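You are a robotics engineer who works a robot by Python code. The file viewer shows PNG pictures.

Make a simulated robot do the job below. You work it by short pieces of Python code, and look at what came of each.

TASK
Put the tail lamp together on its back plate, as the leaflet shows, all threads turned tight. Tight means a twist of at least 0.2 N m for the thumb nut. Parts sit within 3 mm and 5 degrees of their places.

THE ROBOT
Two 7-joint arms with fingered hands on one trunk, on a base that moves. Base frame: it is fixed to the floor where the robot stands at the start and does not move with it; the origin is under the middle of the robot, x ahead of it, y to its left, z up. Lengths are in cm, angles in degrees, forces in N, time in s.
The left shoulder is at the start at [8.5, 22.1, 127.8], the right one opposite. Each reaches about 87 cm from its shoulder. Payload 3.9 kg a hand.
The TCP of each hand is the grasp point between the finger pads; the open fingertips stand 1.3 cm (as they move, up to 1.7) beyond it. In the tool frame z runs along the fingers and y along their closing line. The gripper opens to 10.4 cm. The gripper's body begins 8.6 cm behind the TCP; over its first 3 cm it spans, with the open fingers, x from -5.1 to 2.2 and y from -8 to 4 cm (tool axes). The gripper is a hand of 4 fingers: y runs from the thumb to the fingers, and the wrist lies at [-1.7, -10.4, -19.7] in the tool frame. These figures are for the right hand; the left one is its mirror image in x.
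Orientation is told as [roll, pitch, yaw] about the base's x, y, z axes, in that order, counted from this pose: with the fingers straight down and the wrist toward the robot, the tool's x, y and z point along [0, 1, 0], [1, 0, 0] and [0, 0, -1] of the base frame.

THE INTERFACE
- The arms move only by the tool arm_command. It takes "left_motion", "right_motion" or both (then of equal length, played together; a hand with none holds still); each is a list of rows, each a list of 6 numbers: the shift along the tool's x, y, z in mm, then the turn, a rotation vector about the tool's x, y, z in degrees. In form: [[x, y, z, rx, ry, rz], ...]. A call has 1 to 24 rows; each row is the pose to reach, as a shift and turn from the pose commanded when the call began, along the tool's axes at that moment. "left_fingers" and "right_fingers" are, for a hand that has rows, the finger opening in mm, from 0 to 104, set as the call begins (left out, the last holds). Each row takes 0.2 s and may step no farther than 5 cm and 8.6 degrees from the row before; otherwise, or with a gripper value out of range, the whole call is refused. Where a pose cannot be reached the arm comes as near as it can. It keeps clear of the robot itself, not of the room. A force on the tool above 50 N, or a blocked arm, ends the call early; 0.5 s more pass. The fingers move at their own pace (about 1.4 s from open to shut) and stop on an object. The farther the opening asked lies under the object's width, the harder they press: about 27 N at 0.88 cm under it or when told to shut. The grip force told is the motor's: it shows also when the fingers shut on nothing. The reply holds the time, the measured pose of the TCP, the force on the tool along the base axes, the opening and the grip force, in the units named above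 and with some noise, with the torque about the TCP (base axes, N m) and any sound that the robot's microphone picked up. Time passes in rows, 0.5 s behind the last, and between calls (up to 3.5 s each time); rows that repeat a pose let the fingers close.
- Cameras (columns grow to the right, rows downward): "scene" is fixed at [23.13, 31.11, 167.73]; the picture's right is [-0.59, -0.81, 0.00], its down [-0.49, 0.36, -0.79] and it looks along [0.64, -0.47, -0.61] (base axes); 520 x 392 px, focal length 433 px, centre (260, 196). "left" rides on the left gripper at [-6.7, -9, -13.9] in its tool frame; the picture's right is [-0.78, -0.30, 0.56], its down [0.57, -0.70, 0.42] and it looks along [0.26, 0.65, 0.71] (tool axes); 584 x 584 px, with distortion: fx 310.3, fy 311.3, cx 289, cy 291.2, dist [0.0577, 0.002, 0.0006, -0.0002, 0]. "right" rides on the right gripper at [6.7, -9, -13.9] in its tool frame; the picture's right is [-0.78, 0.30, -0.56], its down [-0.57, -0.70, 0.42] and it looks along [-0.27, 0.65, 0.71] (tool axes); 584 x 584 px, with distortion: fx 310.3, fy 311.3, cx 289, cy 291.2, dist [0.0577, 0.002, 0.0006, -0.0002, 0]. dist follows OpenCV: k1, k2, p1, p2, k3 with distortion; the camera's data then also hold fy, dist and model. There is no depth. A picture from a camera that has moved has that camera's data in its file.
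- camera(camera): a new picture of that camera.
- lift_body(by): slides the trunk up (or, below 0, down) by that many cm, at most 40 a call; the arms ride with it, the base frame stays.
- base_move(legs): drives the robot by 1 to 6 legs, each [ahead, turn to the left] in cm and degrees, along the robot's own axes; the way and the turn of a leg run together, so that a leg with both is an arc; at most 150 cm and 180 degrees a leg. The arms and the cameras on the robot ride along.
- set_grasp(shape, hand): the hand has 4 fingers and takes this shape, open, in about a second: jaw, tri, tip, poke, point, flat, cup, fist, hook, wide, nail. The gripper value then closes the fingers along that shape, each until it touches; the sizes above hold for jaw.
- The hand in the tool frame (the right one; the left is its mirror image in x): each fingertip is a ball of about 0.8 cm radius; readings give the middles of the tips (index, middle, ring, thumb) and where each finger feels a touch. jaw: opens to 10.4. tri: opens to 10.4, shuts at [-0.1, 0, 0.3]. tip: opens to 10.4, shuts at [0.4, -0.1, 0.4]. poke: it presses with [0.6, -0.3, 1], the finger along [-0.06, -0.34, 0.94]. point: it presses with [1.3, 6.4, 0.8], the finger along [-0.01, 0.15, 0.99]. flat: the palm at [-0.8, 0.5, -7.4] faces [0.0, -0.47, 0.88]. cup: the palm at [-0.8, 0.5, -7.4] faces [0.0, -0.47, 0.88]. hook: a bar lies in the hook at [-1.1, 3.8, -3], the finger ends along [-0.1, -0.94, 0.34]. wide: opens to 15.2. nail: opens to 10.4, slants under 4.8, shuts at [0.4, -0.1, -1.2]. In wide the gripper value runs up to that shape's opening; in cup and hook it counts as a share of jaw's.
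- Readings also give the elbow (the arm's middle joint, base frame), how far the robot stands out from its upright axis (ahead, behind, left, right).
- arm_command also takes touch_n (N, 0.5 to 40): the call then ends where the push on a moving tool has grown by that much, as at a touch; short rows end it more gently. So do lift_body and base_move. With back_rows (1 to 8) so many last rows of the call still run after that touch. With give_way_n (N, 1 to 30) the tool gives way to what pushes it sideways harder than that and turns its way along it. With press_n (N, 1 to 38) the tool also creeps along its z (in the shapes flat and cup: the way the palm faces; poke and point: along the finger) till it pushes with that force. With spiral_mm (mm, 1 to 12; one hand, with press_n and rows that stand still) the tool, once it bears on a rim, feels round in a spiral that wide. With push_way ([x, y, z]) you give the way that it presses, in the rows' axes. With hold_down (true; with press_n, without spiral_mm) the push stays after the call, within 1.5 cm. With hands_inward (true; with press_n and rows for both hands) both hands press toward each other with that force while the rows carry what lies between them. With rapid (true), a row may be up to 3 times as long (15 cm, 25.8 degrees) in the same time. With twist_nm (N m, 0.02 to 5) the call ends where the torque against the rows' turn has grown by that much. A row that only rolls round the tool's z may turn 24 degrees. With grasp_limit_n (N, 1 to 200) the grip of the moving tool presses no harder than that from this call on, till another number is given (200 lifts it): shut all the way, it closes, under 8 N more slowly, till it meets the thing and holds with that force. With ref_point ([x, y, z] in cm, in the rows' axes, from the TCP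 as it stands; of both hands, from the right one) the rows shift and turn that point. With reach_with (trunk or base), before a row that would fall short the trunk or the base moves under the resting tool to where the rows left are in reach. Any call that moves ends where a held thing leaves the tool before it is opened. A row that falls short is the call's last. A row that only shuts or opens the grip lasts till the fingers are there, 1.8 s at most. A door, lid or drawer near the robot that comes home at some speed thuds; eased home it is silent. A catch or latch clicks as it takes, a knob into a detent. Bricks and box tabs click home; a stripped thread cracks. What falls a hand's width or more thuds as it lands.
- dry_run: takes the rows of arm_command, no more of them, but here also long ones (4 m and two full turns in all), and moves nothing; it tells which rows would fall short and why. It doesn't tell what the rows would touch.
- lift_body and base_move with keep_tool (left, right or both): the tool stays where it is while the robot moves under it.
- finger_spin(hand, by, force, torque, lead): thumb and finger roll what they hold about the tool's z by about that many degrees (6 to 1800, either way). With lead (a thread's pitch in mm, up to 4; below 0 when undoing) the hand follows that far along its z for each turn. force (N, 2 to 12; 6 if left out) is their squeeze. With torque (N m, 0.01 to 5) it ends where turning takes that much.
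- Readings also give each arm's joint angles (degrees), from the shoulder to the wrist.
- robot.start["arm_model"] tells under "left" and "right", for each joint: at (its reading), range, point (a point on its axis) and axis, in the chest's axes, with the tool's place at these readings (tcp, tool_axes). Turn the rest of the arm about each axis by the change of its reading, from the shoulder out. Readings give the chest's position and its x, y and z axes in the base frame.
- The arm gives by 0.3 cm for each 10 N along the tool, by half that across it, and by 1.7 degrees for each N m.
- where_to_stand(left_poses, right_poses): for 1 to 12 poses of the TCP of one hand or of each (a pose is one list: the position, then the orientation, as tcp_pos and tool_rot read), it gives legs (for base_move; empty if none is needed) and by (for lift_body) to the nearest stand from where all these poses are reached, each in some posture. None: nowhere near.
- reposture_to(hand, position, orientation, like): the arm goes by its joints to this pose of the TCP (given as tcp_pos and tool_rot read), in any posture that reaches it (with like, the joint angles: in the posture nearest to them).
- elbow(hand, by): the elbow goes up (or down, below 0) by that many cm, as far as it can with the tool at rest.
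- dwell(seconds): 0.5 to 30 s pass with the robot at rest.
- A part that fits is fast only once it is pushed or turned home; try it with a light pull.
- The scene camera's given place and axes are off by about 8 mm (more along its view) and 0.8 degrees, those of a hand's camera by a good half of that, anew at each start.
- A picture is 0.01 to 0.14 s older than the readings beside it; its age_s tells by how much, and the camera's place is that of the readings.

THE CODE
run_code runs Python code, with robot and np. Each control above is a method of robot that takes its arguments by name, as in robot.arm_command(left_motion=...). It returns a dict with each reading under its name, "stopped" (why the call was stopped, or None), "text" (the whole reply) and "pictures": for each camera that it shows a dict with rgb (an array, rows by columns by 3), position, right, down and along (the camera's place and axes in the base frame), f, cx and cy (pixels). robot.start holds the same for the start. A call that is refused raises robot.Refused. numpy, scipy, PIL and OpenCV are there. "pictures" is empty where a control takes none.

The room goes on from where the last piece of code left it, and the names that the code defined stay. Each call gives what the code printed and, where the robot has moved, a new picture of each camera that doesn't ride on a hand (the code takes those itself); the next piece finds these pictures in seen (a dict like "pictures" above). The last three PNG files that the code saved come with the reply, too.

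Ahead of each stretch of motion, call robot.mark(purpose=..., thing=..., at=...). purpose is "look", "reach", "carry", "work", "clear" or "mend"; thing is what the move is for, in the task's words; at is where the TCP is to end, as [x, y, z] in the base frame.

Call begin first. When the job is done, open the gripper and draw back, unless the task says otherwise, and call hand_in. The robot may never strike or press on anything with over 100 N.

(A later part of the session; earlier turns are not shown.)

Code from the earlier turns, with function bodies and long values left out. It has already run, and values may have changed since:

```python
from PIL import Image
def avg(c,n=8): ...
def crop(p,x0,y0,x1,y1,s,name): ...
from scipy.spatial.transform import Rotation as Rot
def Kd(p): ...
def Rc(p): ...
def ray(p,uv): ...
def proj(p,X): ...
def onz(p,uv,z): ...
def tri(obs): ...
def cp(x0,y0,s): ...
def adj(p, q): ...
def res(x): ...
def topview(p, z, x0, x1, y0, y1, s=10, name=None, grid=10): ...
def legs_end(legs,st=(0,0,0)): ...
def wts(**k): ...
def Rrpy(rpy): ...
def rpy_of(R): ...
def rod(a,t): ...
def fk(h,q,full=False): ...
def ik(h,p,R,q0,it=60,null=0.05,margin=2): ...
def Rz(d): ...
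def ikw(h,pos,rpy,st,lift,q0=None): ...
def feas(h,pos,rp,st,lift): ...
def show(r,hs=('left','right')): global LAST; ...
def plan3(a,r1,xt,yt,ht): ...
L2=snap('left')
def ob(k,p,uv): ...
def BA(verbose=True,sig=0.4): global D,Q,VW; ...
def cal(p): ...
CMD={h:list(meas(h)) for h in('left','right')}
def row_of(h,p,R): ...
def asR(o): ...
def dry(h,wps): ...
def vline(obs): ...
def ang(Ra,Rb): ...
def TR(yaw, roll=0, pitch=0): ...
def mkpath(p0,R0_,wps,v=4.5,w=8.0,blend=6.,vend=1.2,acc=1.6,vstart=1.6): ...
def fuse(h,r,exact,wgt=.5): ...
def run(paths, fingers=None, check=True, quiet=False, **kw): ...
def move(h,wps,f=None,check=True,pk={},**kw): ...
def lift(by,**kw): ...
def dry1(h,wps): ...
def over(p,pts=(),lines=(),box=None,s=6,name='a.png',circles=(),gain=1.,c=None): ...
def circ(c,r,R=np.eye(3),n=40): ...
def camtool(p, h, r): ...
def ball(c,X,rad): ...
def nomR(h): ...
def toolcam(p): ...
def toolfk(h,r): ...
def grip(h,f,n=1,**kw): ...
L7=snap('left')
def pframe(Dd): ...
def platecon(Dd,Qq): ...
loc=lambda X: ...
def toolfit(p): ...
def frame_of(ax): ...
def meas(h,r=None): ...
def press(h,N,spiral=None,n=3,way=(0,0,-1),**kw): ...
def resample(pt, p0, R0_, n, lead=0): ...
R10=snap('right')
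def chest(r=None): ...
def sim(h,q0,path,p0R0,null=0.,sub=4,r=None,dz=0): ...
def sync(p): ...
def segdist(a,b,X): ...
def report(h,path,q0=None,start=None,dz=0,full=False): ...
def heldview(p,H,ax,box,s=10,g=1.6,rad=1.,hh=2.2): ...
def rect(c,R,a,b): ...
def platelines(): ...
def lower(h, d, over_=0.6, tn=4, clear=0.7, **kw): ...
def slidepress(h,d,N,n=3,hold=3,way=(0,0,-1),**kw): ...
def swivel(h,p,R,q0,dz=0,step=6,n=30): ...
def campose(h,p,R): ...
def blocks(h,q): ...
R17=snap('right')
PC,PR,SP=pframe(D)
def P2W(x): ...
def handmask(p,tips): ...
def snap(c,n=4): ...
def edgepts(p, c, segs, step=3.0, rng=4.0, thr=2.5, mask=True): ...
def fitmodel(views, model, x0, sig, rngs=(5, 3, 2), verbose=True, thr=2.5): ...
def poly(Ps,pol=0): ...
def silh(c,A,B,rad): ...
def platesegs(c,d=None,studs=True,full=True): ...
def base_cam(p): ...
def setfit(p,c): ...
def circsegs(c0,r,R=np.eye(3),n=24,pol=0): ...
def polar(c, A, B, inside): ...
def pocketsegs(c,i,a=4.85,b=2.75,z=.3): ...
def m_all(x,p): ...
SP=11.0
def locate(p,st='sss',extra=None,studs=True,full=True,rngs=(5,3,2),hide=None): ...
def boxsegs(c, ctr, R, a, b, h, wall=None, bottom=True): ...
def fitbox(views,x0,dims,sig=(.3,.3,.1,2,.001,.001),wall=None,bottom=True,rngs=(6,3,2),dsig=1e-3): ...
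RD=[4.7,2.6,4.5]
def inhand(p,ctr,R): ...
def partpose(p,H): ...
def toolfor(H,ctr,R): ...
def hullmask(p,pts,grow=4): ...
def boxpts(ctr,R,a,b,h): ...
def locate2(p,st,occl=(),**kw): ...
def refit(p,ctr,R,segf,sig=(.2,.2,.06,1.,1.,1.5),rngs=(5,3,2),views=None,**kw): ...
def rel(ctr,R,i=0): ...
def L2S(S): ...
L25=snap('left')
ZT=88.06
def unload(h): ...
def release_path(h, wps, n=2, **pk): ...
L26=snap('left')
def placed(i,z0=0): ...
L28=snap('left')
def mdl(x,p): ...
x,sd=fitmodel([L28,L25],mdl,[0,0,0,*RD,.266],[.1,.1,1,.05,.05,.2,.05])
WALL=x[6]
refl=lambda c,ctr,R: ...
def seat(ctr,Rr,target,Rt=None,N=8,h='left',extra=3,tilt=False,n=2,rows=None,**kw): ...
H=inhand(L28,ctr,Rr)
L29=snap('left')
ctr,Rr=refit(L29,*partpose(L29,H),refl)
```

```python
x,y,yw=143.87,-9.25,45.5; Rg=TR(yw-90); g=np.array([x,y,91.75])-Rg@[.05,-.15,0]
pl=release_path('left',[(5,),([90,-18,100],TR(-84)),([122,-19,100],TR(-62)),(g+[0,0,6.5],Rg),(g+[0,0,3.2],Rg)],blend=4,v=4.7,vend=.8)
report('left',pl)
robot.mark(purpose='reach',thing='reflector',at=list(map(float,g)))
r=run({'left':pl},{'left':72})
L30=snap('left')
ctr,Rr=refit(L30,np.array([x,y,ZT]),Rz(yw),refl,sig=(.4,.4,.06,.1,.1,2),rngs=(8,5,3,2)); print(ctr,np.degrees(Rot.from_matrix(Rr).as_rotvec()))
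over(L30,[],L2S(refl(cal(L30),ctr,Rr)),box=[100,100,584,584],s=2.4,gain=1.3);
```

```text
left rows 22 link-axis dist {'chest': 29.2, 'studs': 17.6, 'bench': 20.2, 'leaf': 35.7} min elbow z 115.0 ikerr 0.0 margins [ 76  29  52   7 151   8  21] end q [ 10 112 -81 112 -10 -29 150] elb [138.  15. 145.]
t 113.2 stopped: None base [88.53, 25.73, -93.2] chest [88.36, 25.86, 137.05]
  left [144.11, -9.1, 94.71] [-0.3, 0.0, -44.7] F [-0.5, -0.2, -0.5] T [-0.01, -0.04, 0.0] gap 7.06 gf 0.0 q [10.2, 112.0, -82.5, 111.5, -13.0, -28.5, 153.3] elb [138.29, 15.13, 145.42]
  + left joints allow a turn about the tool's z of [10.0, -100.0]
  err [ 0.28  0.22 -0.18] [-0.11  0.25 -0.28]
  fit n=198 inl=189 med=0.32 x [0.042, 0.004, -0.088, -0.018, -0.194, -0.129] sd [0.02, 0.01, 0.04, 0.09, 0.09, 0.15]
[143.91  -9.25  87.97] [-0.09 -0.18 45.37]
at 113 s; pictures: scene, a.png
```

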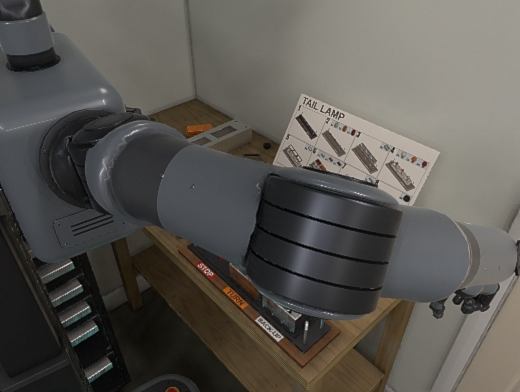

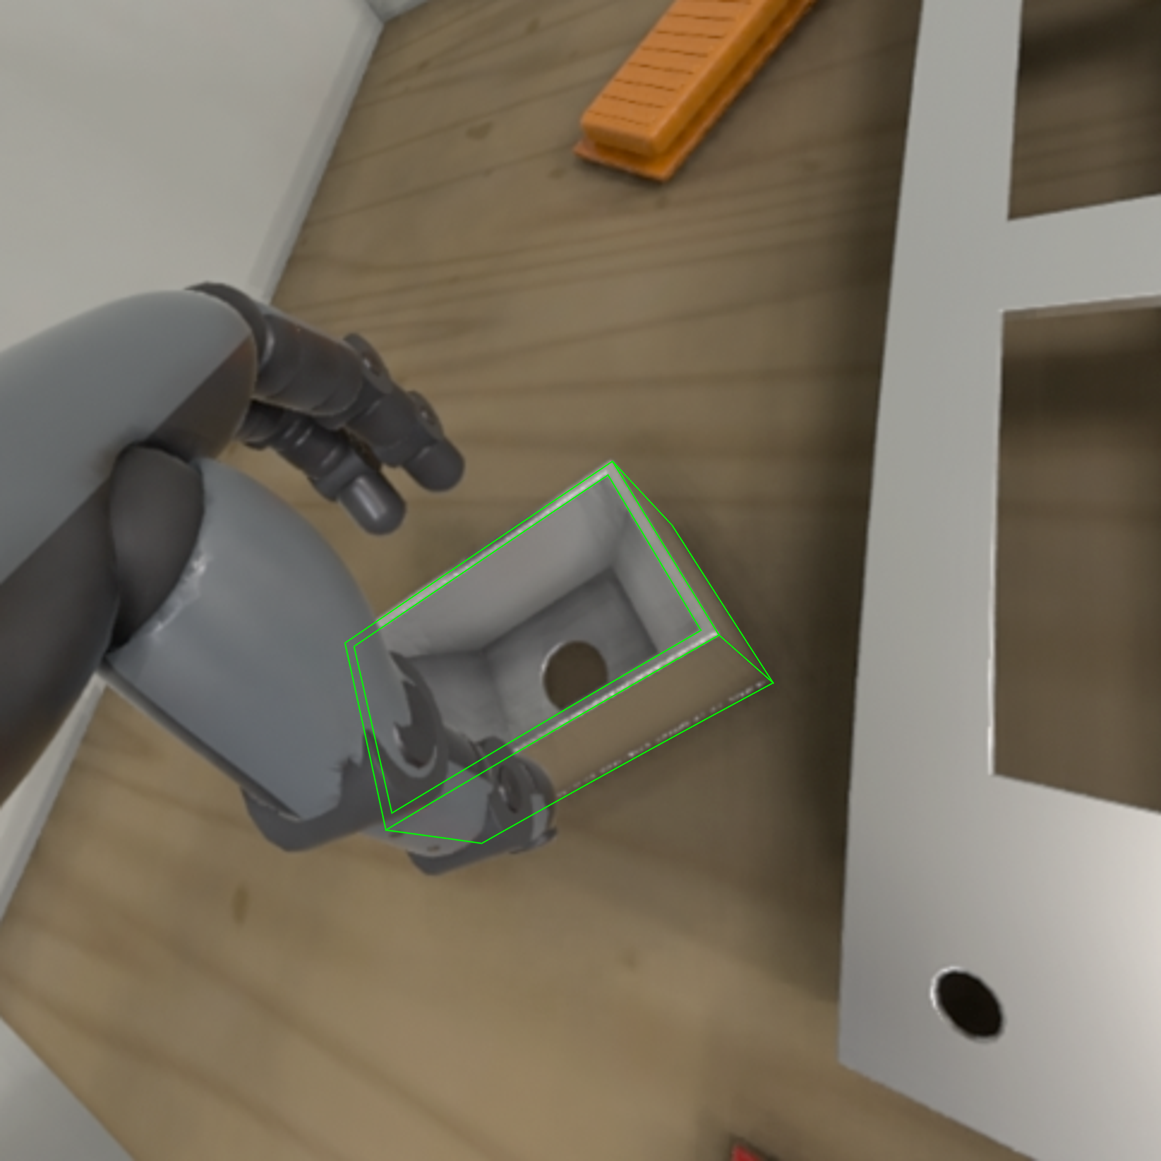

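```python
CMD['left'][0]=meas('left')[0]
Rg=TR(45.4-90); g=np.array([ctr[0],ctr[1],91.75])-Rg@[.05,-.15,0]
r=move('left',[(g,Rg)],pk=dict(v=1.3,vend=.5,vstart=.8,acc=.5))
r=grip('left',0,grasp_limit_n=14)
L31=snap('left')
ctr,Rr=refit(L31,np.array([ctr[0],ctr[1],ZT]),Rr,refl,sig=(.3,.3,.02,.1,.1,2)); H=inhand(L31,ctr,Rr); print(H[0],np.degrees(Rot.from_matrix(H[1]@(Rrpy([0,0,-90]))).as_rotvec()))
tp,tR=toolfor(H,P2W([SP,0,2.3]),PR)
p0,R_=CMD['left']
pl=mkpath(p0,R_,[(p0+[0,0,8.5],R_),([120,-19,100.5],TR(-66)),([92,-18,100],TR(-82)),(tp+[.1,-1,3.3],tR),(tp,tR)],v=4.6,blend=3,vend=.7); report('left',pl); print(dry('left',pl).split('\n')[0])
```

```text
rows 4
t 114.4 stopped: None base [88.53, 25.73, -93.2] chest [88.37, 25.86, 137.05]
  left [143.69, -9.38, 91.58] [-0.3, -0.1, -44.2] F [1.0, 0.1, 0.9] T [0.0, 0.02, -0.02] gap 7.06 gf 0.0 q [9.7, 105.9, -82.4, 107.6, -12.7, -30.9, 152.4] elb [138.44, 14.36, 142.29]
  + left joints allow a turn about the tool's z of [10.0, -100.0]
  err [-0.18 -0.01 -0.16] [-0.17  0.17  0.38]
t 115.7 stopped: None base [88.53, 25.73, -93.2] chest [88.37, 25.86, 137.05]
  left [143.67, -9.39, 91.56] [-0.3, -0.1, -44.2] F [-0.4, -0.6, -0.2] T [-0.03, 0.01, -0.01] gap 4.97 gf 14.3 q [9.8, 105.8, -82.4, 107.6, -12.6, -30.9, 152.4] elb [138.44, 14.36, 142.29]
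  + left_mean force [0.06, 0.09, 0.29]
  + left_touch [[-1.04, 2.68, 0.38], [1.08, 2.69, 0.29], None, [0.01, -2.87, 0.28]]
  + right_mean force [0.12, -0.25, -0.08]
  + left joints allow a turn about the tool's z of [10.0, -100.0]
  tips [[-1.03, 3.15, 0.41], [1.05, 3.17, 0.45], [3.0, -0.78, -5.59], [-0.01, -3.49, 0.39]]
  fit n=170 inl=123 med=0.43 x [-0.04, 0.088, -0.021, 0.03, -0.185, -0.453] sd [0.01, 0.01, 0.02, 0.09, 0.09, 0.13]
[ 0.26 -0.11  3.53] [-0.28  0.51  0.86]
left rows 20 link-axis dist {'chest': 27.4, 'studs': 19.9, 'bench': 19.4, 'leaf': 35.9} min elbow z 116.3 ikerr 0.0 margins [ 76  25  53   6 152  11  20] end q [  31   36  -93  128   -7 -100  110] elb [123.   1. 116.]
every row is in reach
at 116 s; pictures: scene
```

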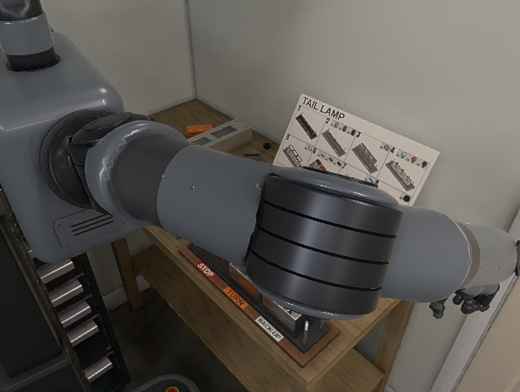

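```python
pl=mkpath(p0,R_,[(p0+[0,0,9],R_),([120,-19,101],TR(-66)),([89.8,-18,101],TR(-83)),(tp+[.1,-.6,3.6],tR),(tp,tR)],v=4.6,blend=3,vend=.7); report('left',pl)
robot.mark(purpose='carry',thing='reflector',at=list(map(float,tp-[0,0,2.3])))
r=run({'left':pl})
L32=snap('left'); S=locate2(L32,'---',[boxpts(*partpose(L32,H),*RD),placed(-1),placed(0)])
ctr,Rr=refit(L32,*partpose(L32,H),refl); rel(ctr,Rr,1)
rtop=lambda c,ctr,R: boxsegs(c,ctr,R,*RD,wall=WALL,bottom=False)
c3,R3=refit(L32,P2W([0,0,0]),PR,rtop); rel(c3,R3,0)
over(L32,[],L2S(S+refl(cal(L32),ctr,Rr)+rtop(cal(L32),c3,R3)),box=[100,80,584,564],s=2.4,gain=1.6);
```

```text
left rows 20 link-axis dist {'chest': 27.6, 'studs': 19.9, 'bench': 19.4, 'leaf': 36.2} min elbow z 116.4 ikerr 0.0 margins [ 76  24  53   5 151  11  20] end q [  31   37  -93  128   -6 -100  110] elb [123.   1. 116.]
t 120.1 stopped: None base [88.53, 25.73, -93.1] chest [88.38, 25.84, 136.99]
  left [87.86, -6.34, 95.76] [-0.5, 0.2, -82.5] F [0.1, 0.8, -0.9] T [0.02, -0.01, -0.02] gap 4.64 gf 14.1 q [32.4, 36.6, -94.5, 128.1, -6.2, -101.1, 111.5] elb [122.64, 0.68, 116.38]
  + left_touch [[-1.01, 2.58, 0.39], [1.1, 2.58, 0.45], None, [0.03, -2.8, 0.26]]
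  + left joints allow a turn about the tool's z of [220.0, -20.0]
  err [-0.11  0.01 -0.14] [-0.1   0.09  0.27]
  fit n=221 inl=221 med=0.18 x [0.018, -0.023, -0.119, -0.008, 0.05, -0.018] sd [0.03, 0.02, 0.02, 0.06, 0.07, 0.04]
  fit n=181 inl=169 med=0.18 x [0.042, -0.076, -0.145, 0.098, -0.407, 0.591] sd [0.01, 0.01, 0.03, 0.15, 0.14, 0.12]
  part in plate frame [-0.15  0.01  2.09] rot [-0.  -0.3  0.9]
  fit n=355 inl=340 med=0.21 x [0.018, 0.075, -0.005, -0.065, -0.132, 0.162] sd [0.02, 0.03, 0.02, 0.2, 0.25, 0.13]
  part in plate frame [ 0.03  0.07 -0.01] rot [-0.1 -0.1  0.2]
at 120 s; pictures: scene, a.png
```

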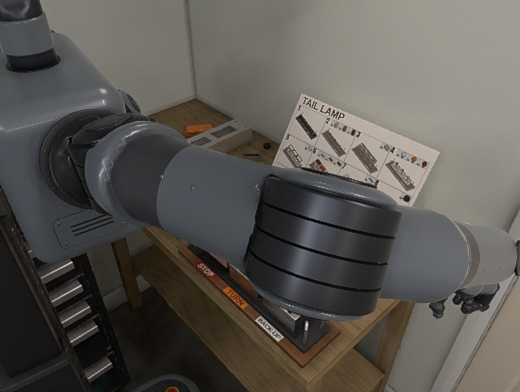

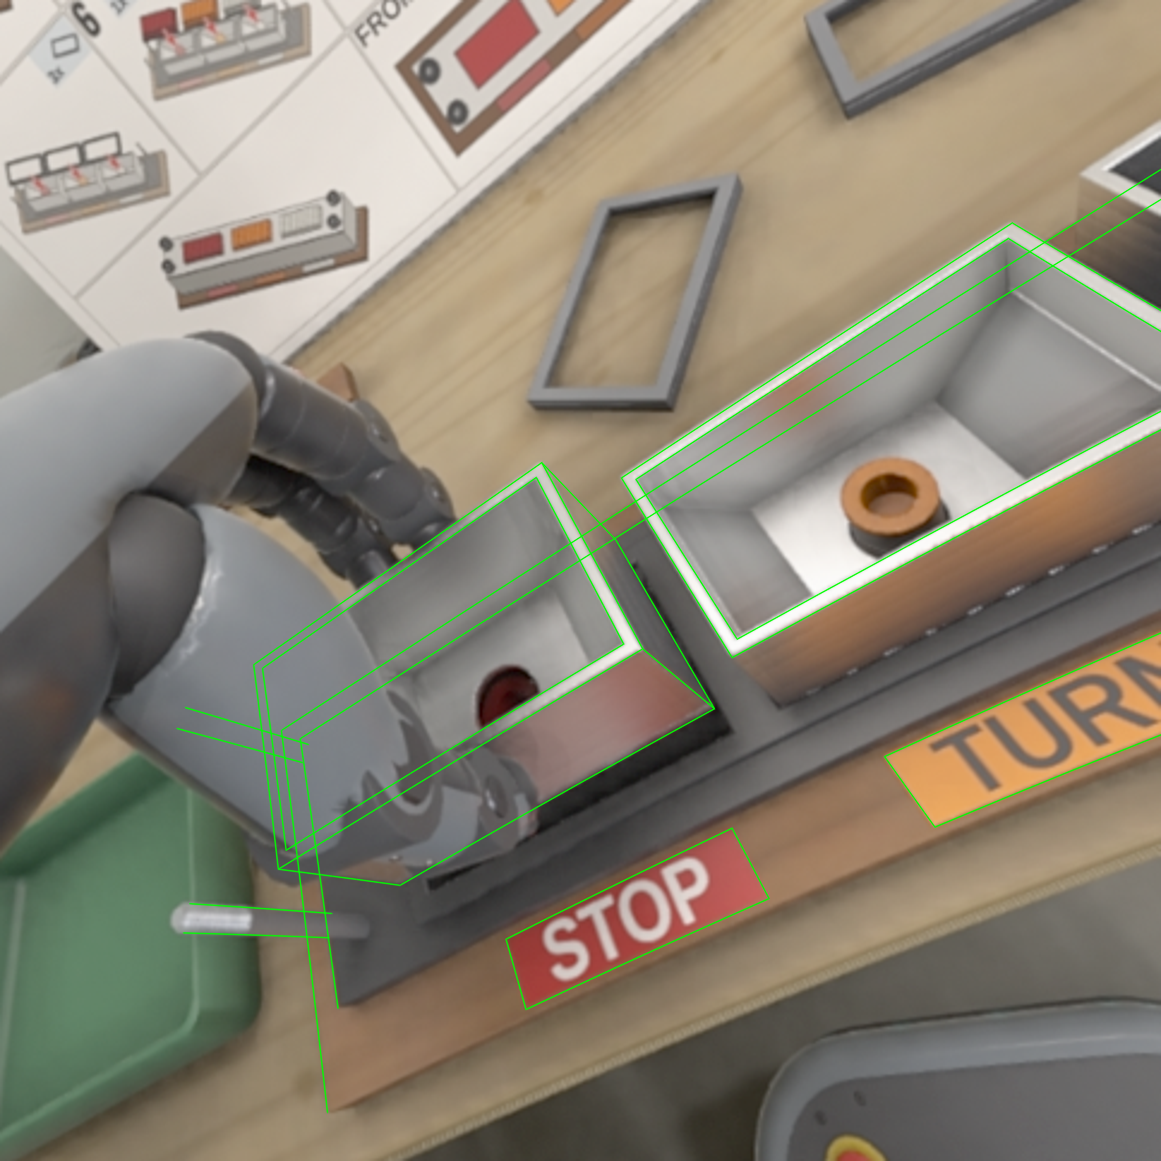

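```python
H=inhand(L32,ctr,Rr)
r=seat(ctr,Rr,P2W([SP,0,0]),N=7,n=1,extra=4)
L33=snap('left'); S=locate2(L33,'---',[boxpts(*partpose(L33,H),*RD),placed(-1),placed(0)])
ctr,Rr=refit(L33,*partpose(L33,H),rtop); rel(ctr,Rr,1)
over(L33,[],L2S(refl(cal(L33),ctr,Rr))+[rect(P2W([SP,0,.32]),PR,4.9,2.8)],box=[200,240,440,480],s=4,gain=1.6);
```

```text
t 122.7 stopped: None base [88.53, 25.73, -93.1] chest [88.41, 25.85, 136.99]
  left [88.08, -6.44, 93.78] [-0.6, 0.0, -83.2] F [3.8, 0.3, 6.3] T [-0.07, 0.02, 0.02] gap 4.69 gf 13.9 q [31.5, 37.0, -95.7, 125.4, -7.9, -97.7, 111.9] elb [123.03, 1.31, 116.22]
  + left_mean force [1.49, 0.15, 1.82]
  + left_touch [[-1.01, 2.58, 0.39], [1.15, 2.56, 0.46], None, [0.01, -2.82, 0.29]]
  + right_mean force [-0.04, 0.0, 0.22]
  + left joints allow a turn about the tool's z of [240.0, -60.0]
  moved (plate axes) [ 0.17 -0.1  -1.98] wanted [ 0.15 -0.01 -2.09]
  fit n=250 inl=249 med=0.15 x [-0.04, 0.034, -0.146, -0.045, 0.028, -0.066] sd [0.03, 0.02, 0.02, 0.06, 0.07, 0.03]
  fit n=103 inl=90 med=0.18 x [0.004, -0.076, -0.002, -0.327, 1.209, 0.705] sd [0.06, 0.07, 0.05, 0.42, 0.56, 0.24]
  part in plate frame [ 0.09 -0.12  0.13] rot [-0.2  1.1  0.8]
at 123 s; pictures: scene, a.png
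```

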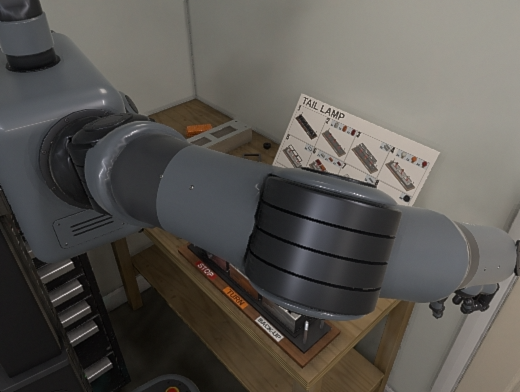

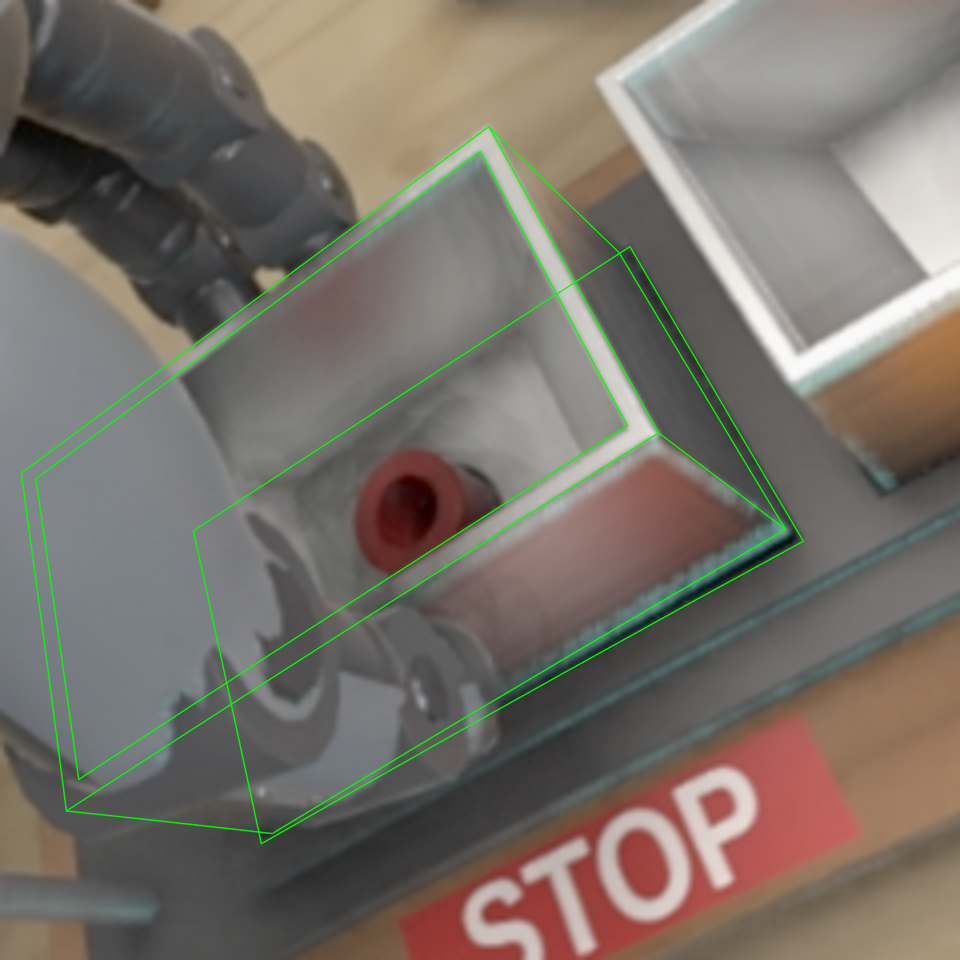

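```python
CMD['left'][0]=meas('left')[0]
robot.mark(purpose='work',thing='reflector',at=[88.1,-6.3,93.6])
r=seat(ctr,Rz(.9)@PR,ctr+PR@[0,.14,-.15],N=6,n=2,rows=4)
L34=snap('left'); S=locate2(L34,'---',[boxpts(*partpose(L34,H),*RD),placed(-1),placed(0)])
ctr,Rr=refit(L34,*partpose(L34,H),rtop); rel(ctr,Rr,1)
over(L34,[],L2S(refl(cal(L34),ctr,Rr))+[rect(P2W([SP,0,.32]),PR,4.9,2.8)],box=[200,240,440,480],s=4,gain=1.6);
```

```text
t 124.1 stopped: None base [88.53, 25.73, -93.2] chest [88.41, 25.86, 137.0]
  left [87.93, -6.33, 93.57] [-0.4, 0.2, -84.3] F [2.4, -1.9, 4.7] T [-0.03, -0.02, 0.03] gap 4.69 gf 13.8 q [31.7, 37.1, -96.1, 125.2, -8.2, -97.0, 111.3] elb [123.18, 1.11, 116.28]
  + left_mean force [1.65, -1.29, 2.97]
  + left_touch [[-0.97, 2.64, 0.37], [1.09, 2.64, 0.31], None, [-0.09, -2.82, 0.28]]
  + right_mean force [-0.11, -0.14, 0.09]
  + left joints allow a turn about the tool's z of [240.0, -30.0]
  moved (plate axes) [-0.08  0.24 -0.12] wanted [-0.    0.14 -0.15]
  fit n=256 inl=253 med=0.17 x [-0.054, -0.034, -0.003, -0.019, 0.018, -0.033] sd [0.03, 0.02, 0.02, 0.06, 0.07, 0.03]
  fit n=105 inl=92 med=0.18 x [-0.024, -0.032, -0.01, 0.118, 0.194, 1.179] sd [0.06, 0.07, 0.05, 0.43, 0.63, 0.25]
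  part in plate frame [ 0.    0.01 -0.06] rot [ 0.1 -0.1  0.2]
at 124 s; pictures: scene, a.png
```

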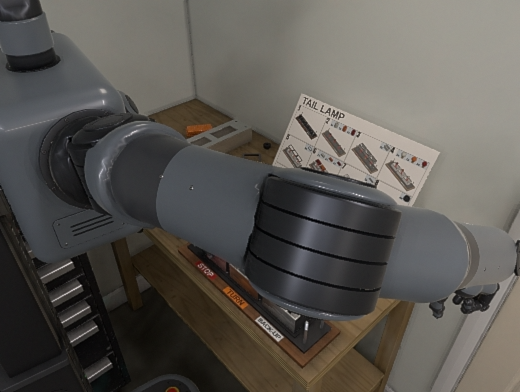

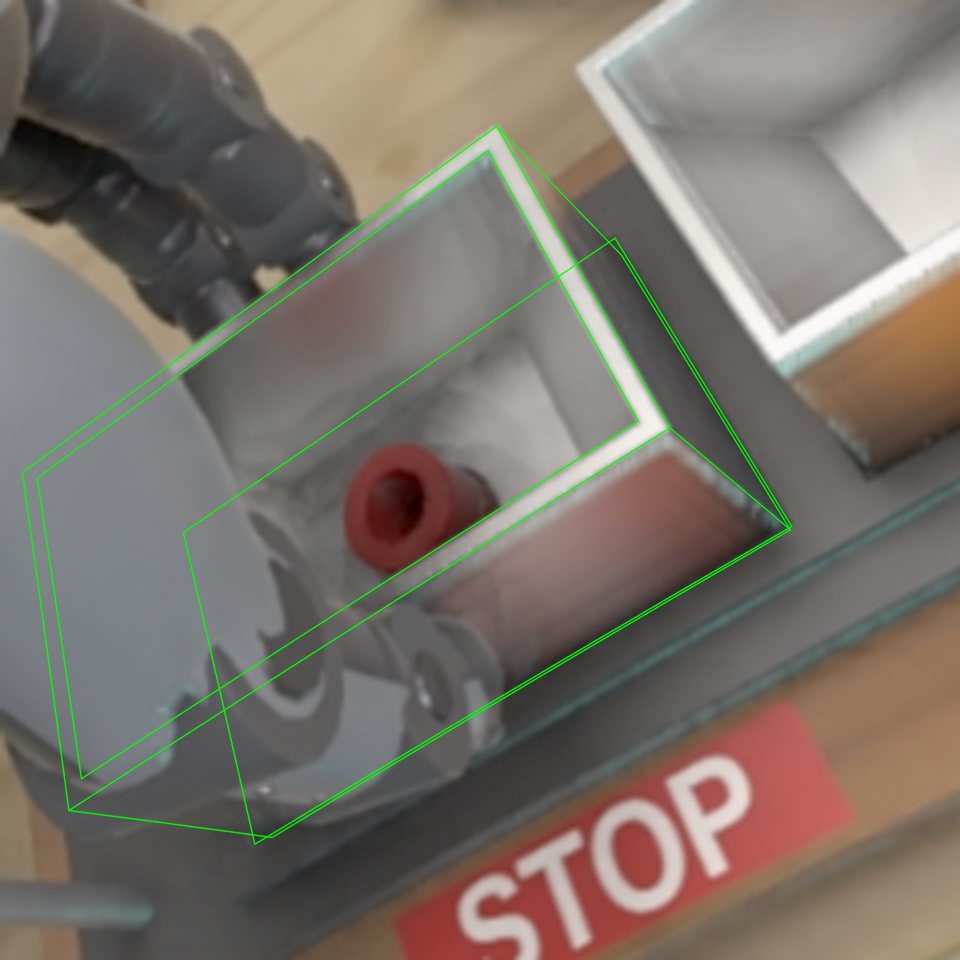

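```python
def spheresegs(c,X,r,n=28):
    v=X-c['position']; d=np.linalg.norm(v); v/=d; return circsegs(X-v*r*r/d,r*np.sqrt(1-(r/d)**2),frame_of(v),n)
def mdl(x,p):
    c=cal(p); S=[]
    for k in (('bo','bw','br') if p in_ else ('bw',)): S+=spheresegs(c,D[k]+x[:3],x[3])
    return c,S
```

```text
Traceback (most recent call last):
  File "code73", line 6
    for k in (('bo','bw','br') if p in_ else ('bw',)): S+=spheresegs(c,D[k]+x[:3],x[3])
              ^^^^^^^^^^^^^^^^^^^^^
SyntaxError: expected 'else' after 'if' expression
at 124 s; pictures: none, as the robot has not moved
```

```python
def spheresegs(c,X,r,n=28):
    v=X-c['position']; d=np.linalg.norm(v); v/=d; return circsegs(X-v*r*r/d,r*np.sqrt(1-(r/d)**2),frame_of(v),n)
def mdl(x,p):
    c=cal(p); S=[]
    for k in (('bo','bw','br') if (p is R10 or p is L2) else ('bw',) if p is L26 else ('br',)): S+=spheresegs(c,D[k]+x[:3],x[3])
    return c,S
x,sd=fitmodel([R10,L2,L26,R17],mdl,[0,0,0,1.15],[.1,.1,.1,.2]); BR=x[3]
i1,_=over(L26,[],[ball(cal(L26),D['bw'],BR),circ(D['bw']-[0,0,1.45],.5)],box=[285,195,345,255],s=10,gain=1.3,name=None)
i2,_=over(L7,[],[ball(cal(L7),D['bo'],BR),circ(D['bo']-[0,0,1.45],.5)],box=[80,505,140,565],s=10,gain=1.6,name=None)
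Image.fromarray(np.hstack([i1,i2])).save('a.png')
RB=TR(-171)
for k,i in(('bw',-1),('bo',0),('br',1)):
    wp=[(CMD['left'][0]+[0,0,6],CMD['left'][1]),(D[k]+[0,0,8],RB),(D[k]+[0,0,.4],RB),(D[k]+[0,0,9],RB),(P2W([SP*i,-3,10]),RB),(P2W([SP*i,0,3.4]),RB)]
    pl=mkpath(*CMD['left'],wp); report('left',pl); print(dry('left',wp).split('\n')[0])
```

```text
fit n=216 inl=185 med=0.30 x [0.004, -0.041, -0.052, 1.141] sd [0.01, 0.01, 0.02, 0.0]
left rows 26 link-axis dist {'chest': 27.7, 'studs': 19.3, 'bench': 19.7, 'leaf': 17.9} min elbow z 116.5 ikerr 3.5 margins [65 39  1  6 98 12 61] end q [  75   16 -110   98   28  -28   58] elb [108. -12. 130.]
every row is in reach
left rows 25 link-axis dist {'chest': 27.7, 'studs': 18.2, 'bench': 19.7, 'leaf': 20.1} min elbow z 116.5 ikerr 7.6 margins [ 65  58   1   5 105  12  61] end q [  72   35 -115  115   13  -27   62] elb [118. -11. 131.]
every row is in reach
left rows 22 link-axis dist {'chest': 27.7, 'studs': 16.6, 'bench': 19.7, 'leaf': 16.6} min elbow z 116.5 ikerr 3.2 margins [65 60  1  7 86 12 61] end q [  56   59 -108  128   15  -26   39] elb [129.  -4. 130.]
every row is in reach
at 124 s; pictures: scene, a.png
```

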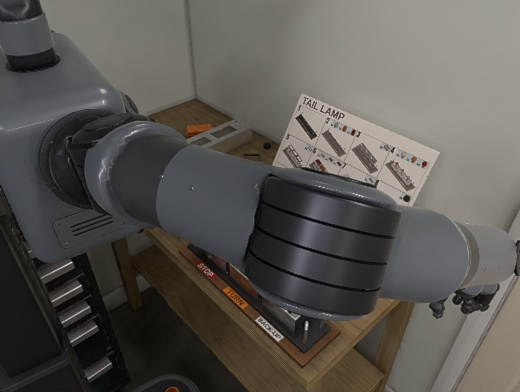

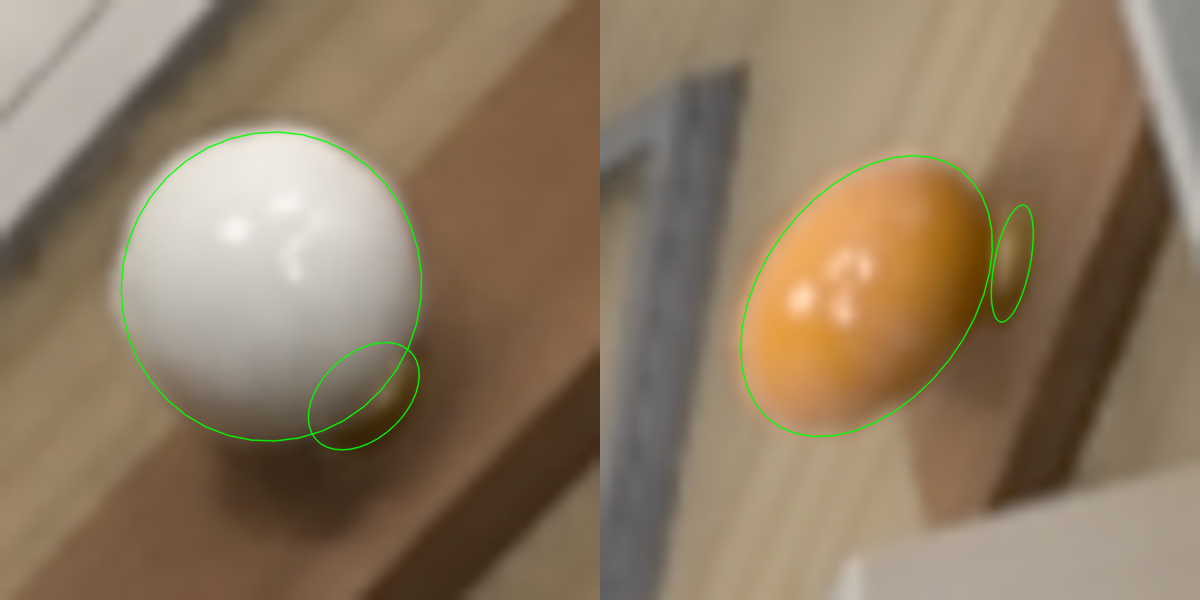

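```python
unload('left')
GB=np.array([.15,-.1,.36])
g=D['br']+[0,0,0]-RB@GB
pl=release_path('left',[(5.5,),([92,-19,99.5],TR(-115)),(g+[0,0,5],RB)],blend=3,v=4.5,vend=1.2)
report('left',pl)
robot.mark(purpose='reach',thing='red bulb',at=list(map(float,g)))
r=run({'left':pl},{'left':64})
L35=snap('left')
def fitball(p,X0,sig=(.3,.3,.06),r=None,rngs=(6,3,2),mask=True):
    x,sd=fitmodel([p],lambda x,p:(cal(p),spheresegs(cal(p),X0+x,r or BR,36)),np.zeros(3),sig,rngs=rngs); return X0+x
X=fitball(L35,D['br']); print(X)
over(L35,[],[ball(cal(L35),X,BR)]+[ball(cal(L35),D[k],BR) for k in('bo','bw')],box=[100,100,584,584],s=2,gain=1.3);
```

```text
left rows 17 link-axis dist {'chest': 27.3, 'studs': 18.3, 'bench': 20.4, 'leaf': 17.6} min elbow z 116.3 ikerr 1.7 margins [67 60  1  9 88 12 60] end q [ 100   43 -146  101   60   18   26] elb [118. -11. 145.]
t 128.0 stopped: None base [88.52, 25.73, -93.1] chest [88.31, 25.77, 136.96]
  left [96.38, -26.89, 95.84] [0.0, 0.1, -171.1] F [1.3, -0.3, -0.5] T [-0.03, 0.01, -0.02] gap 6.52 gf 0.1 q [99.1, 45.6, -145.3, 100.6, 54.0, 17.8, 30.9] elb [119.16, -11.4, 144.63]
  + left joints allow a turn about the tool's z of [0.0, -10.0]
  err [-0.06  0.07 -0.01] [ 0.01 -0.12 -0.09]
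  fit n=35 inl=29 med=0.45 x [-0.005, 0.07, -0.003] sd [0.03, 0.03, 0.06]
[ 96.53 -26.83  90.53]
at 128 s; pictures: scene, a.png
```

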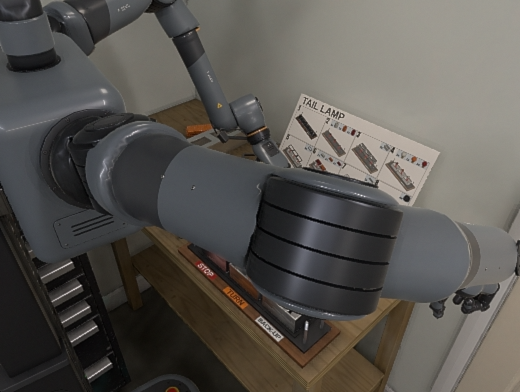

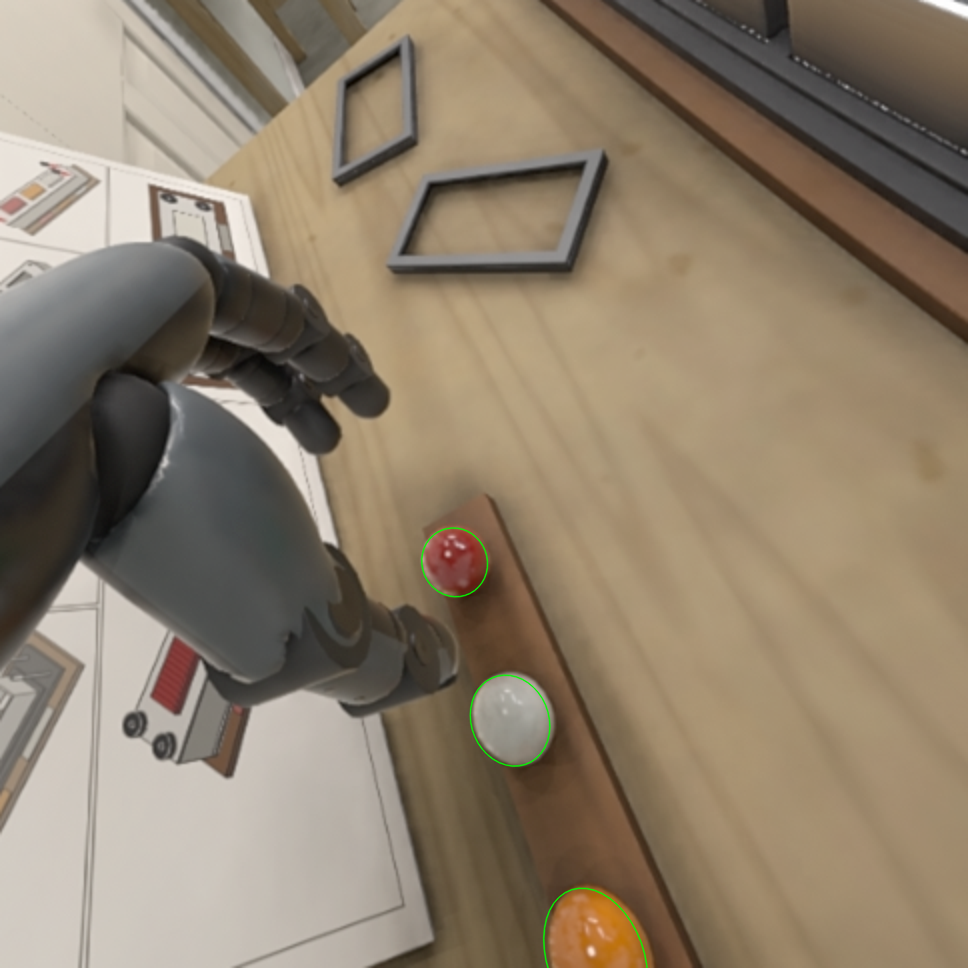

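```python
CMD['left'][0]=meas('left')[0]
g=X+[0,0,.03]-RB@GB
pl=mkpath(*CMD['left'],[(g,RB)],v=1.1,vend=.4,vstart=.5,acc=.4); report('left',pl)
r=run({'left':pl},{'left':31})
L36=snap('left'); pt,Rt=toolcam(L36); X=fitball(L36,X,sig=(.3,.3,.03)); print('ball in tool',Rt.T@(X-pt),r['left_fingertips'])
over(L36,[],[ball(cal(L36),X,BR)],box=[220,280,370,430],s=6,gain=1.3);
```

```text
left rows 7 link-axis dist {'chest': 45.3, 'studs': 25.7, 'bench': 17.1, 'leaf': 15.1} min elbow z 140.0 ikerr 0.0 margins [ 71  66   2  43 108  97 141] end q [  90   43 -141   94   55   16   26] elb [119. -12. 140.]
t 129.7 stopped: None base [88.52, 25.73, -93.2] chest [88.42, 25.74, 137.16]
  left [96.41, -26.82, 90.74] [0.0, 0.0, -171.0] F [0.4, -0.7, 0.2] T [-0.01, -0.02, -0.01] gap 3.11 gf 0.0 q [88.8, 43.6, -140.4, 93.2, 51.7, 16.6, 29.4] elb [119.45, -11.68, 139.57]
  + left joints allow a turn about the tool's z of [300.0, -10.0]
  err [ 0.01 -0.08 -0.08] [ 0.1  -0.04 -0.19]
  fit n=13 inl=11 med=0.34 x [0.054, 0.005, -0.001] sd [0.05, 0.03, 0.03]
ball in tool [ 0.07 -0.15  0.31] [[-0.88, 2.19, 0.37], [1.13, 2.25, 0.39], [3.04, -0.67, -5.43], [0.03, -2.4, 0.29]]
at 130 s; pictures: scene, a.png
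```

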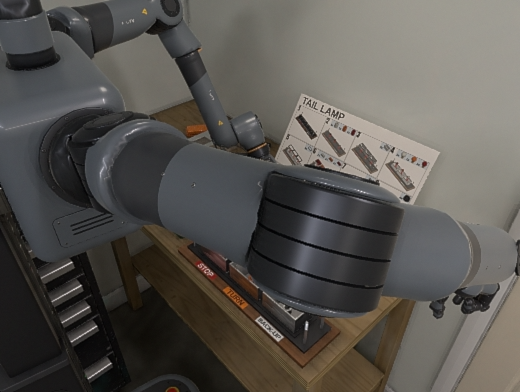

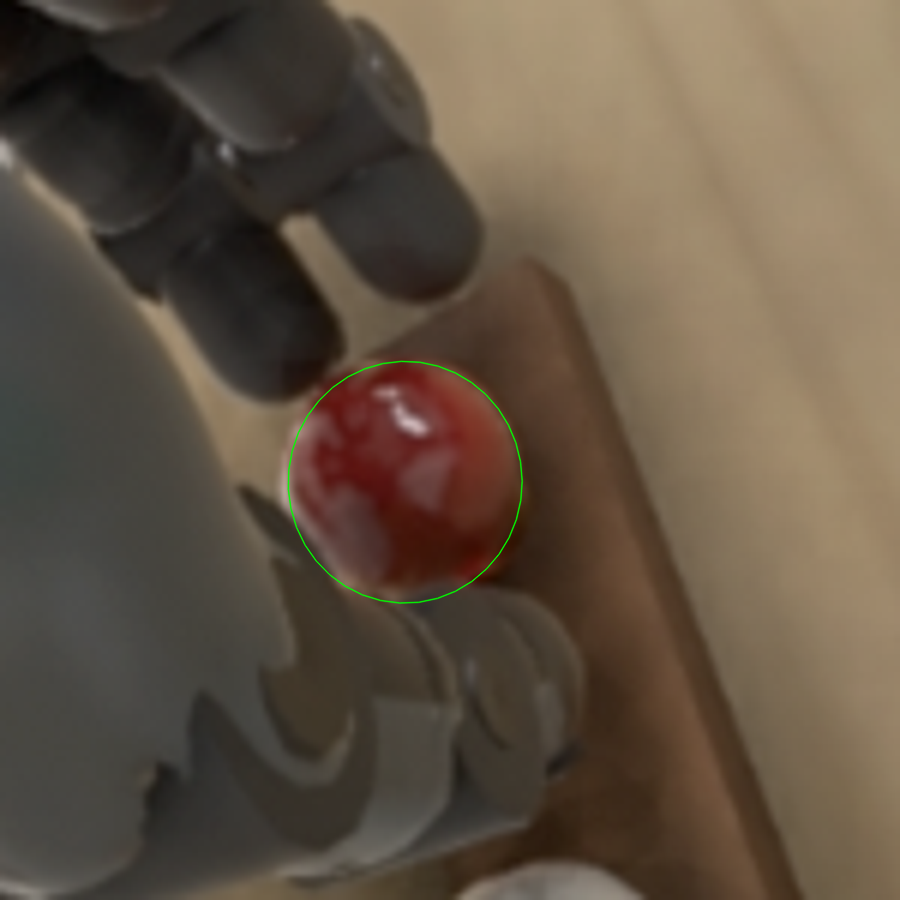

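```python
r=grip('left',0,grasp_limit_n=8)
L37=snap('left')
def fitball(p,X0,sig=(.3,.3,.06),rngs=(5,3,2),keep=None):
    m=p['mask']; p['mask']=np.zeros_like(m); c=cal(p); u0=proj(c,X0)
    def mdl(x,p):
        S=spheresegs(c,X0+x,BR,48)
        if keep: 
            a=[np.degrees(np.arctan2(*(proj(c,s[0]-x)-u0)[::-1]))%360 for s in S]; S=[s for s,t in zip(S,a) if any(lo<=t<=hi for lo,hi in keep)]
        return c,S
    x,sd=fitmodel([p],mdl,np.zeros(3),sig,rngs=rngs); p['mask']=m; return X0+x
KEEP=[(0,45),(170,360)]
X=fitball(L37,X,sig=(.3,.3,.02),keep=KEEP); pt,Rt=toolcam(L37); HB=Rt.T@(X-pt); print(HB)
tp=P2W([SP,0,5.0])-RB@HB; p0,R_=CMD['left']
pl=mkpath(p0,R_,[(p0+[0,0,4],RB),(p0+[-2,5,8],RB),(tp+[0,-1,4.5],RB),(tp,RB)],v=3.6,blend=2.5,vend=.7,vstart=.7,acc=1); report('left',pl)
robot.mark(purpose='carry',thing='red bulb',at=list(map(float,tp-[0,0,2])))
r=run({'left':pl})
L38=snap('left')
over(L38,[],L2S(platesegs(cal(L38))+sum([rtop(cal(L38),P2W([SP*i,0,0]),PR) for i in(1,0,-1)],[])),box=[100,0,584,584],s=2.4,gain=1.4);
```

```text
t 130.8 stopped: None base [88.52, 25.73, -93.2] chest [88.4, 25.76, 137.16]
  left [96.41, -26.81, 90.77] [0.0, 0.0, -171.0] F [-0.5, 0.6, -0.4] T [-0.02, -0.02, 0.01] gap 1.59 gf 5.4 q [88.7, 43.7, -140.3, 93.3, 51.7, 16.6, 29.3] elb [119.72, -11.72, 139.71]
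  + left_mean force [0.01, -0.12, 0.08]
  + left_touch [[-0.52, 1.03, 0.52], [0.65, 1.15, 0.34], None, [0.06, -1.14, 0.26]]
  + right_mean force [-0.12, 0.12, 0.12]
  + left joints allow a turn about the tool's z of [300.0, -10.0]
  tips [[-0.83, 1.46, 0.37], [1.11, 1.59, 0.39], [3.04, -0.67, -5.43], [0.0, -1.83, 0.32]]
  fit n=26 inl=22 med=0.29 x [-0.079, -0.051, 0.002] sd [0.02, 0.02, 0.02]
[ 0.13 -0.05  0.33]
left rows 13 link-axis dist {'chest': 37.8, 'studs': 18.5, 'bench': 17.7, 'leaf': 15.4} min elbow z 131.7 ikerr 0.0 margins [ 72  67   5   8 112  87 130] end q [  60   60 -110  131   15  -27   41] elb [129.  -5. 132.]
t 133.8 stopped: None base [88.52, 25.73, -93.2] chest [88.41, 25.77, 137.16]
  left [87.98, -6.06, 95.41] [0.0, 0.0, -171.1] F [-0.8, -0.2, 0.6] T [-0.02, 0.0, 0.0] gap 1.39 gf 6.2 q [59.9, 60.4, -109.7, 131.2, 16.4, -27.5, 40.6] elb [129.46, -4.59, 131.59]
  + left_touch [[-0.52, 1.13, 0.61], [0.68, 1.07, 0.6], None, [0.12, -0.98, 0.15]]
  + left joints allow a turn about the tool's z of [140.0, -140.0]
  err [-0.16  0.1   0.08] [ 0.08 -0.03 -0.15]
at 134 s; pictures: scene, a.png
```

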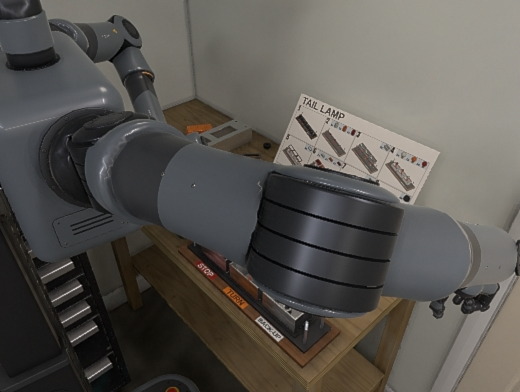

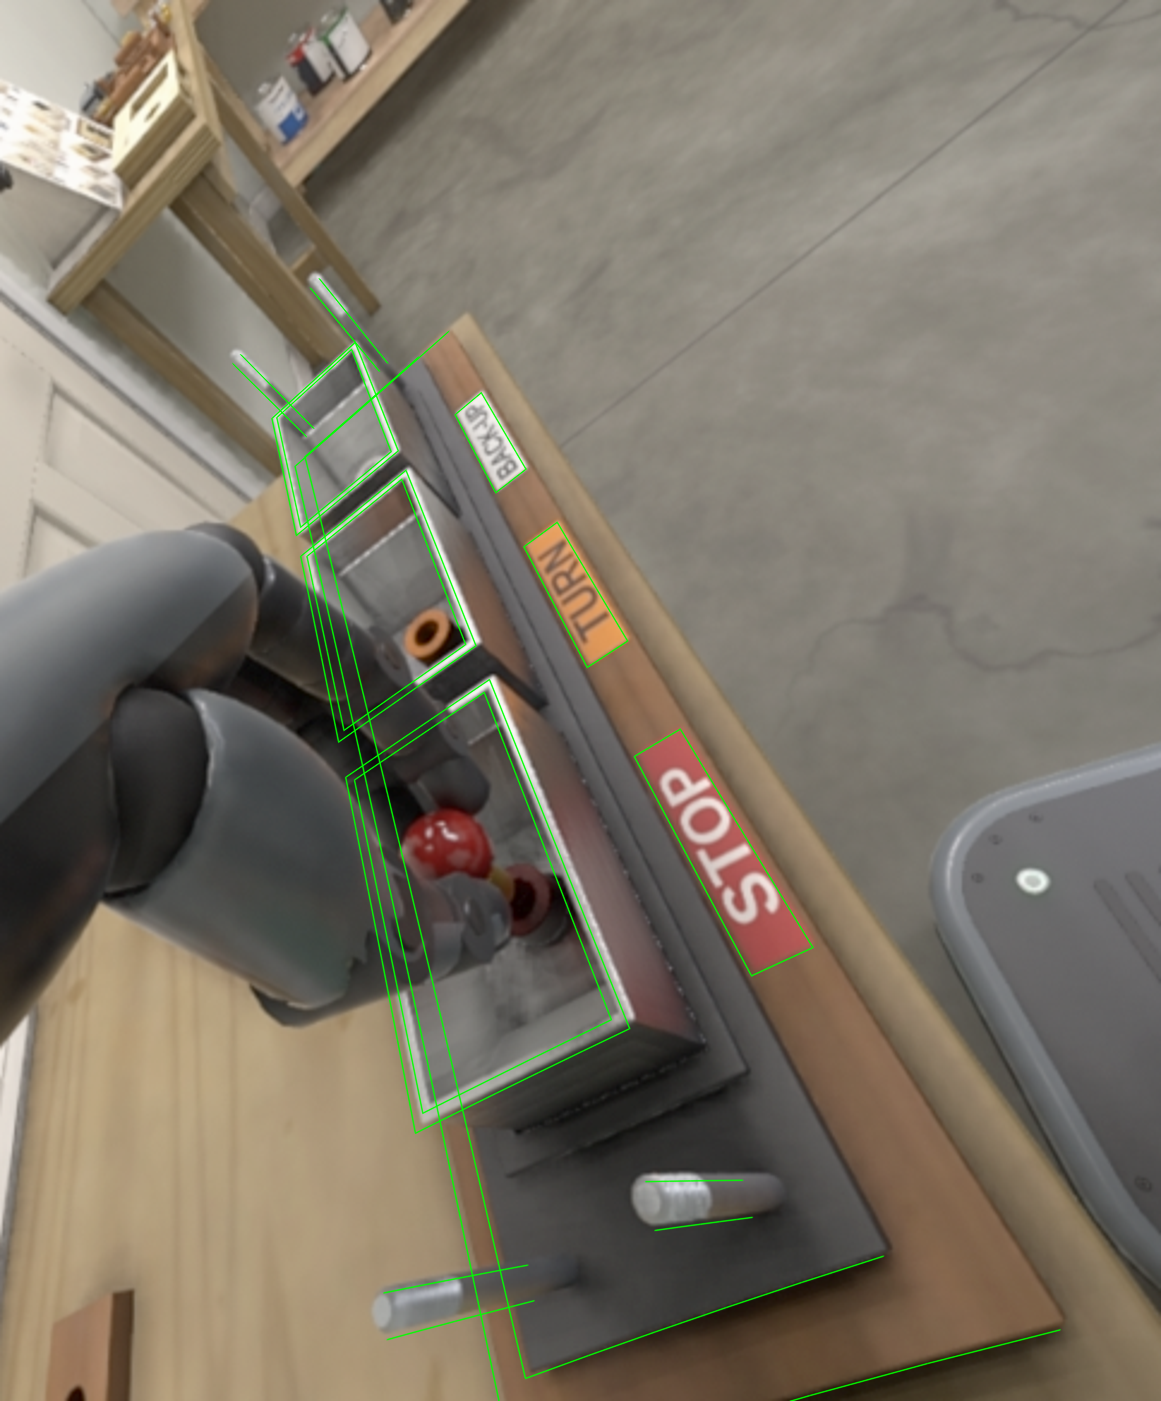

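```python
def locate3(p,rims=(1,0,-1),occl=(),extra=None,zs=0,**kw):
    c=base_cam(p); m0=p['mask'].copy()
    # edges that the reflectors hide are dropped by masking their hulls for the plate's own edges
    hull=np.zeros_like(m0)
    for i in(1,0,-1): hull|=hullmask(p,placed(i,zs),2)
    for pts in occl: m0=m0|hullmask(p,pts)
    S=[]
    for s in platesegs(c):
        A,B=s[:2]; n=max(1,int(np.linalg.norm(B-A)/3)); isstud=abs(A[2]-B[2])>1 and abs(loc(A)[0]-loc(c['position'])[0])<16
        for k in range(n):
            a,b=A+(B-A)*k/n,A+(B-A)*(k+1)/n; U=proj(c,np.array([a,b])).astype(int); ok=(U>=0).all(1)&(U<584).all(1)
            if not any(hull[u[1],u[0]] for u in U[ok]): S.append((a,b))
    for i in rims: S+=rtop(c,P2W([SP*i,0,0])+ROFF[i],PR)
    S+=extra or []; keepm=p['mask']; p['mask']=m0
    x,sd=fitmodel([p],lambda x,p:(adj(c,x),S),np.zeros(6),[.1]*3+[.08]*3,rngs=(5,3,2)); setfit(p,adj(c,x)); p['mask']=keepm; return S
ROFF={1:np.zeros(3),0:np.zeros(3),-1:np.zeros(3)}
S=locate3(L38,rims=())
pt,Rt=toolfit(L38); X=fitball(L38,pt+Rt@HB,sig=(.3,.3,.03),keep=KEEP); print(loc(X)-[SP,0,0],Rt.T@(X-pt))
def bulbview(p,X,i,name='a.png',ax=np.array([0,0,1.])):
    return over(p,[],[ball(cal(p),X,BR),circ(X-2.35*ax,.5,frame_of(ax)),circ(X-1.3*ax,.5,frame_of(ax)),circ(P2W([SP*i,0,1.7]),1),circ(P2W([SP*i,0,1.7]),.55)],box=[255,325,345,405],s=12,gain=1.8,name=name)[0]
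i1=bulbview(L38,X,1,None); i2=over(L38,box=[255,325,345,405],s=12,gain=1.8,name=None)[0]; Image.fromarray(np.hstack([i1,i2])[:,60:-60]).resize((1700,800)).save('a.png')
```

```text
fit n=278 inl=250 med=0.30 x [-0.088, 0.082, -0.018, 0.039, -0.079, 0.022] sd [0.03, 0.02, 0.02, 0.05, 0.06, 0.05]
  fit n=29 inl=28 med=0.19 x [-0.118, -0.019, -0.002] sd [0.03, 0.02, 0.03]
[-0.24 -0.01  5.13] [0.13 0.07 0.33]
at 134 s; pictures: a.png
```

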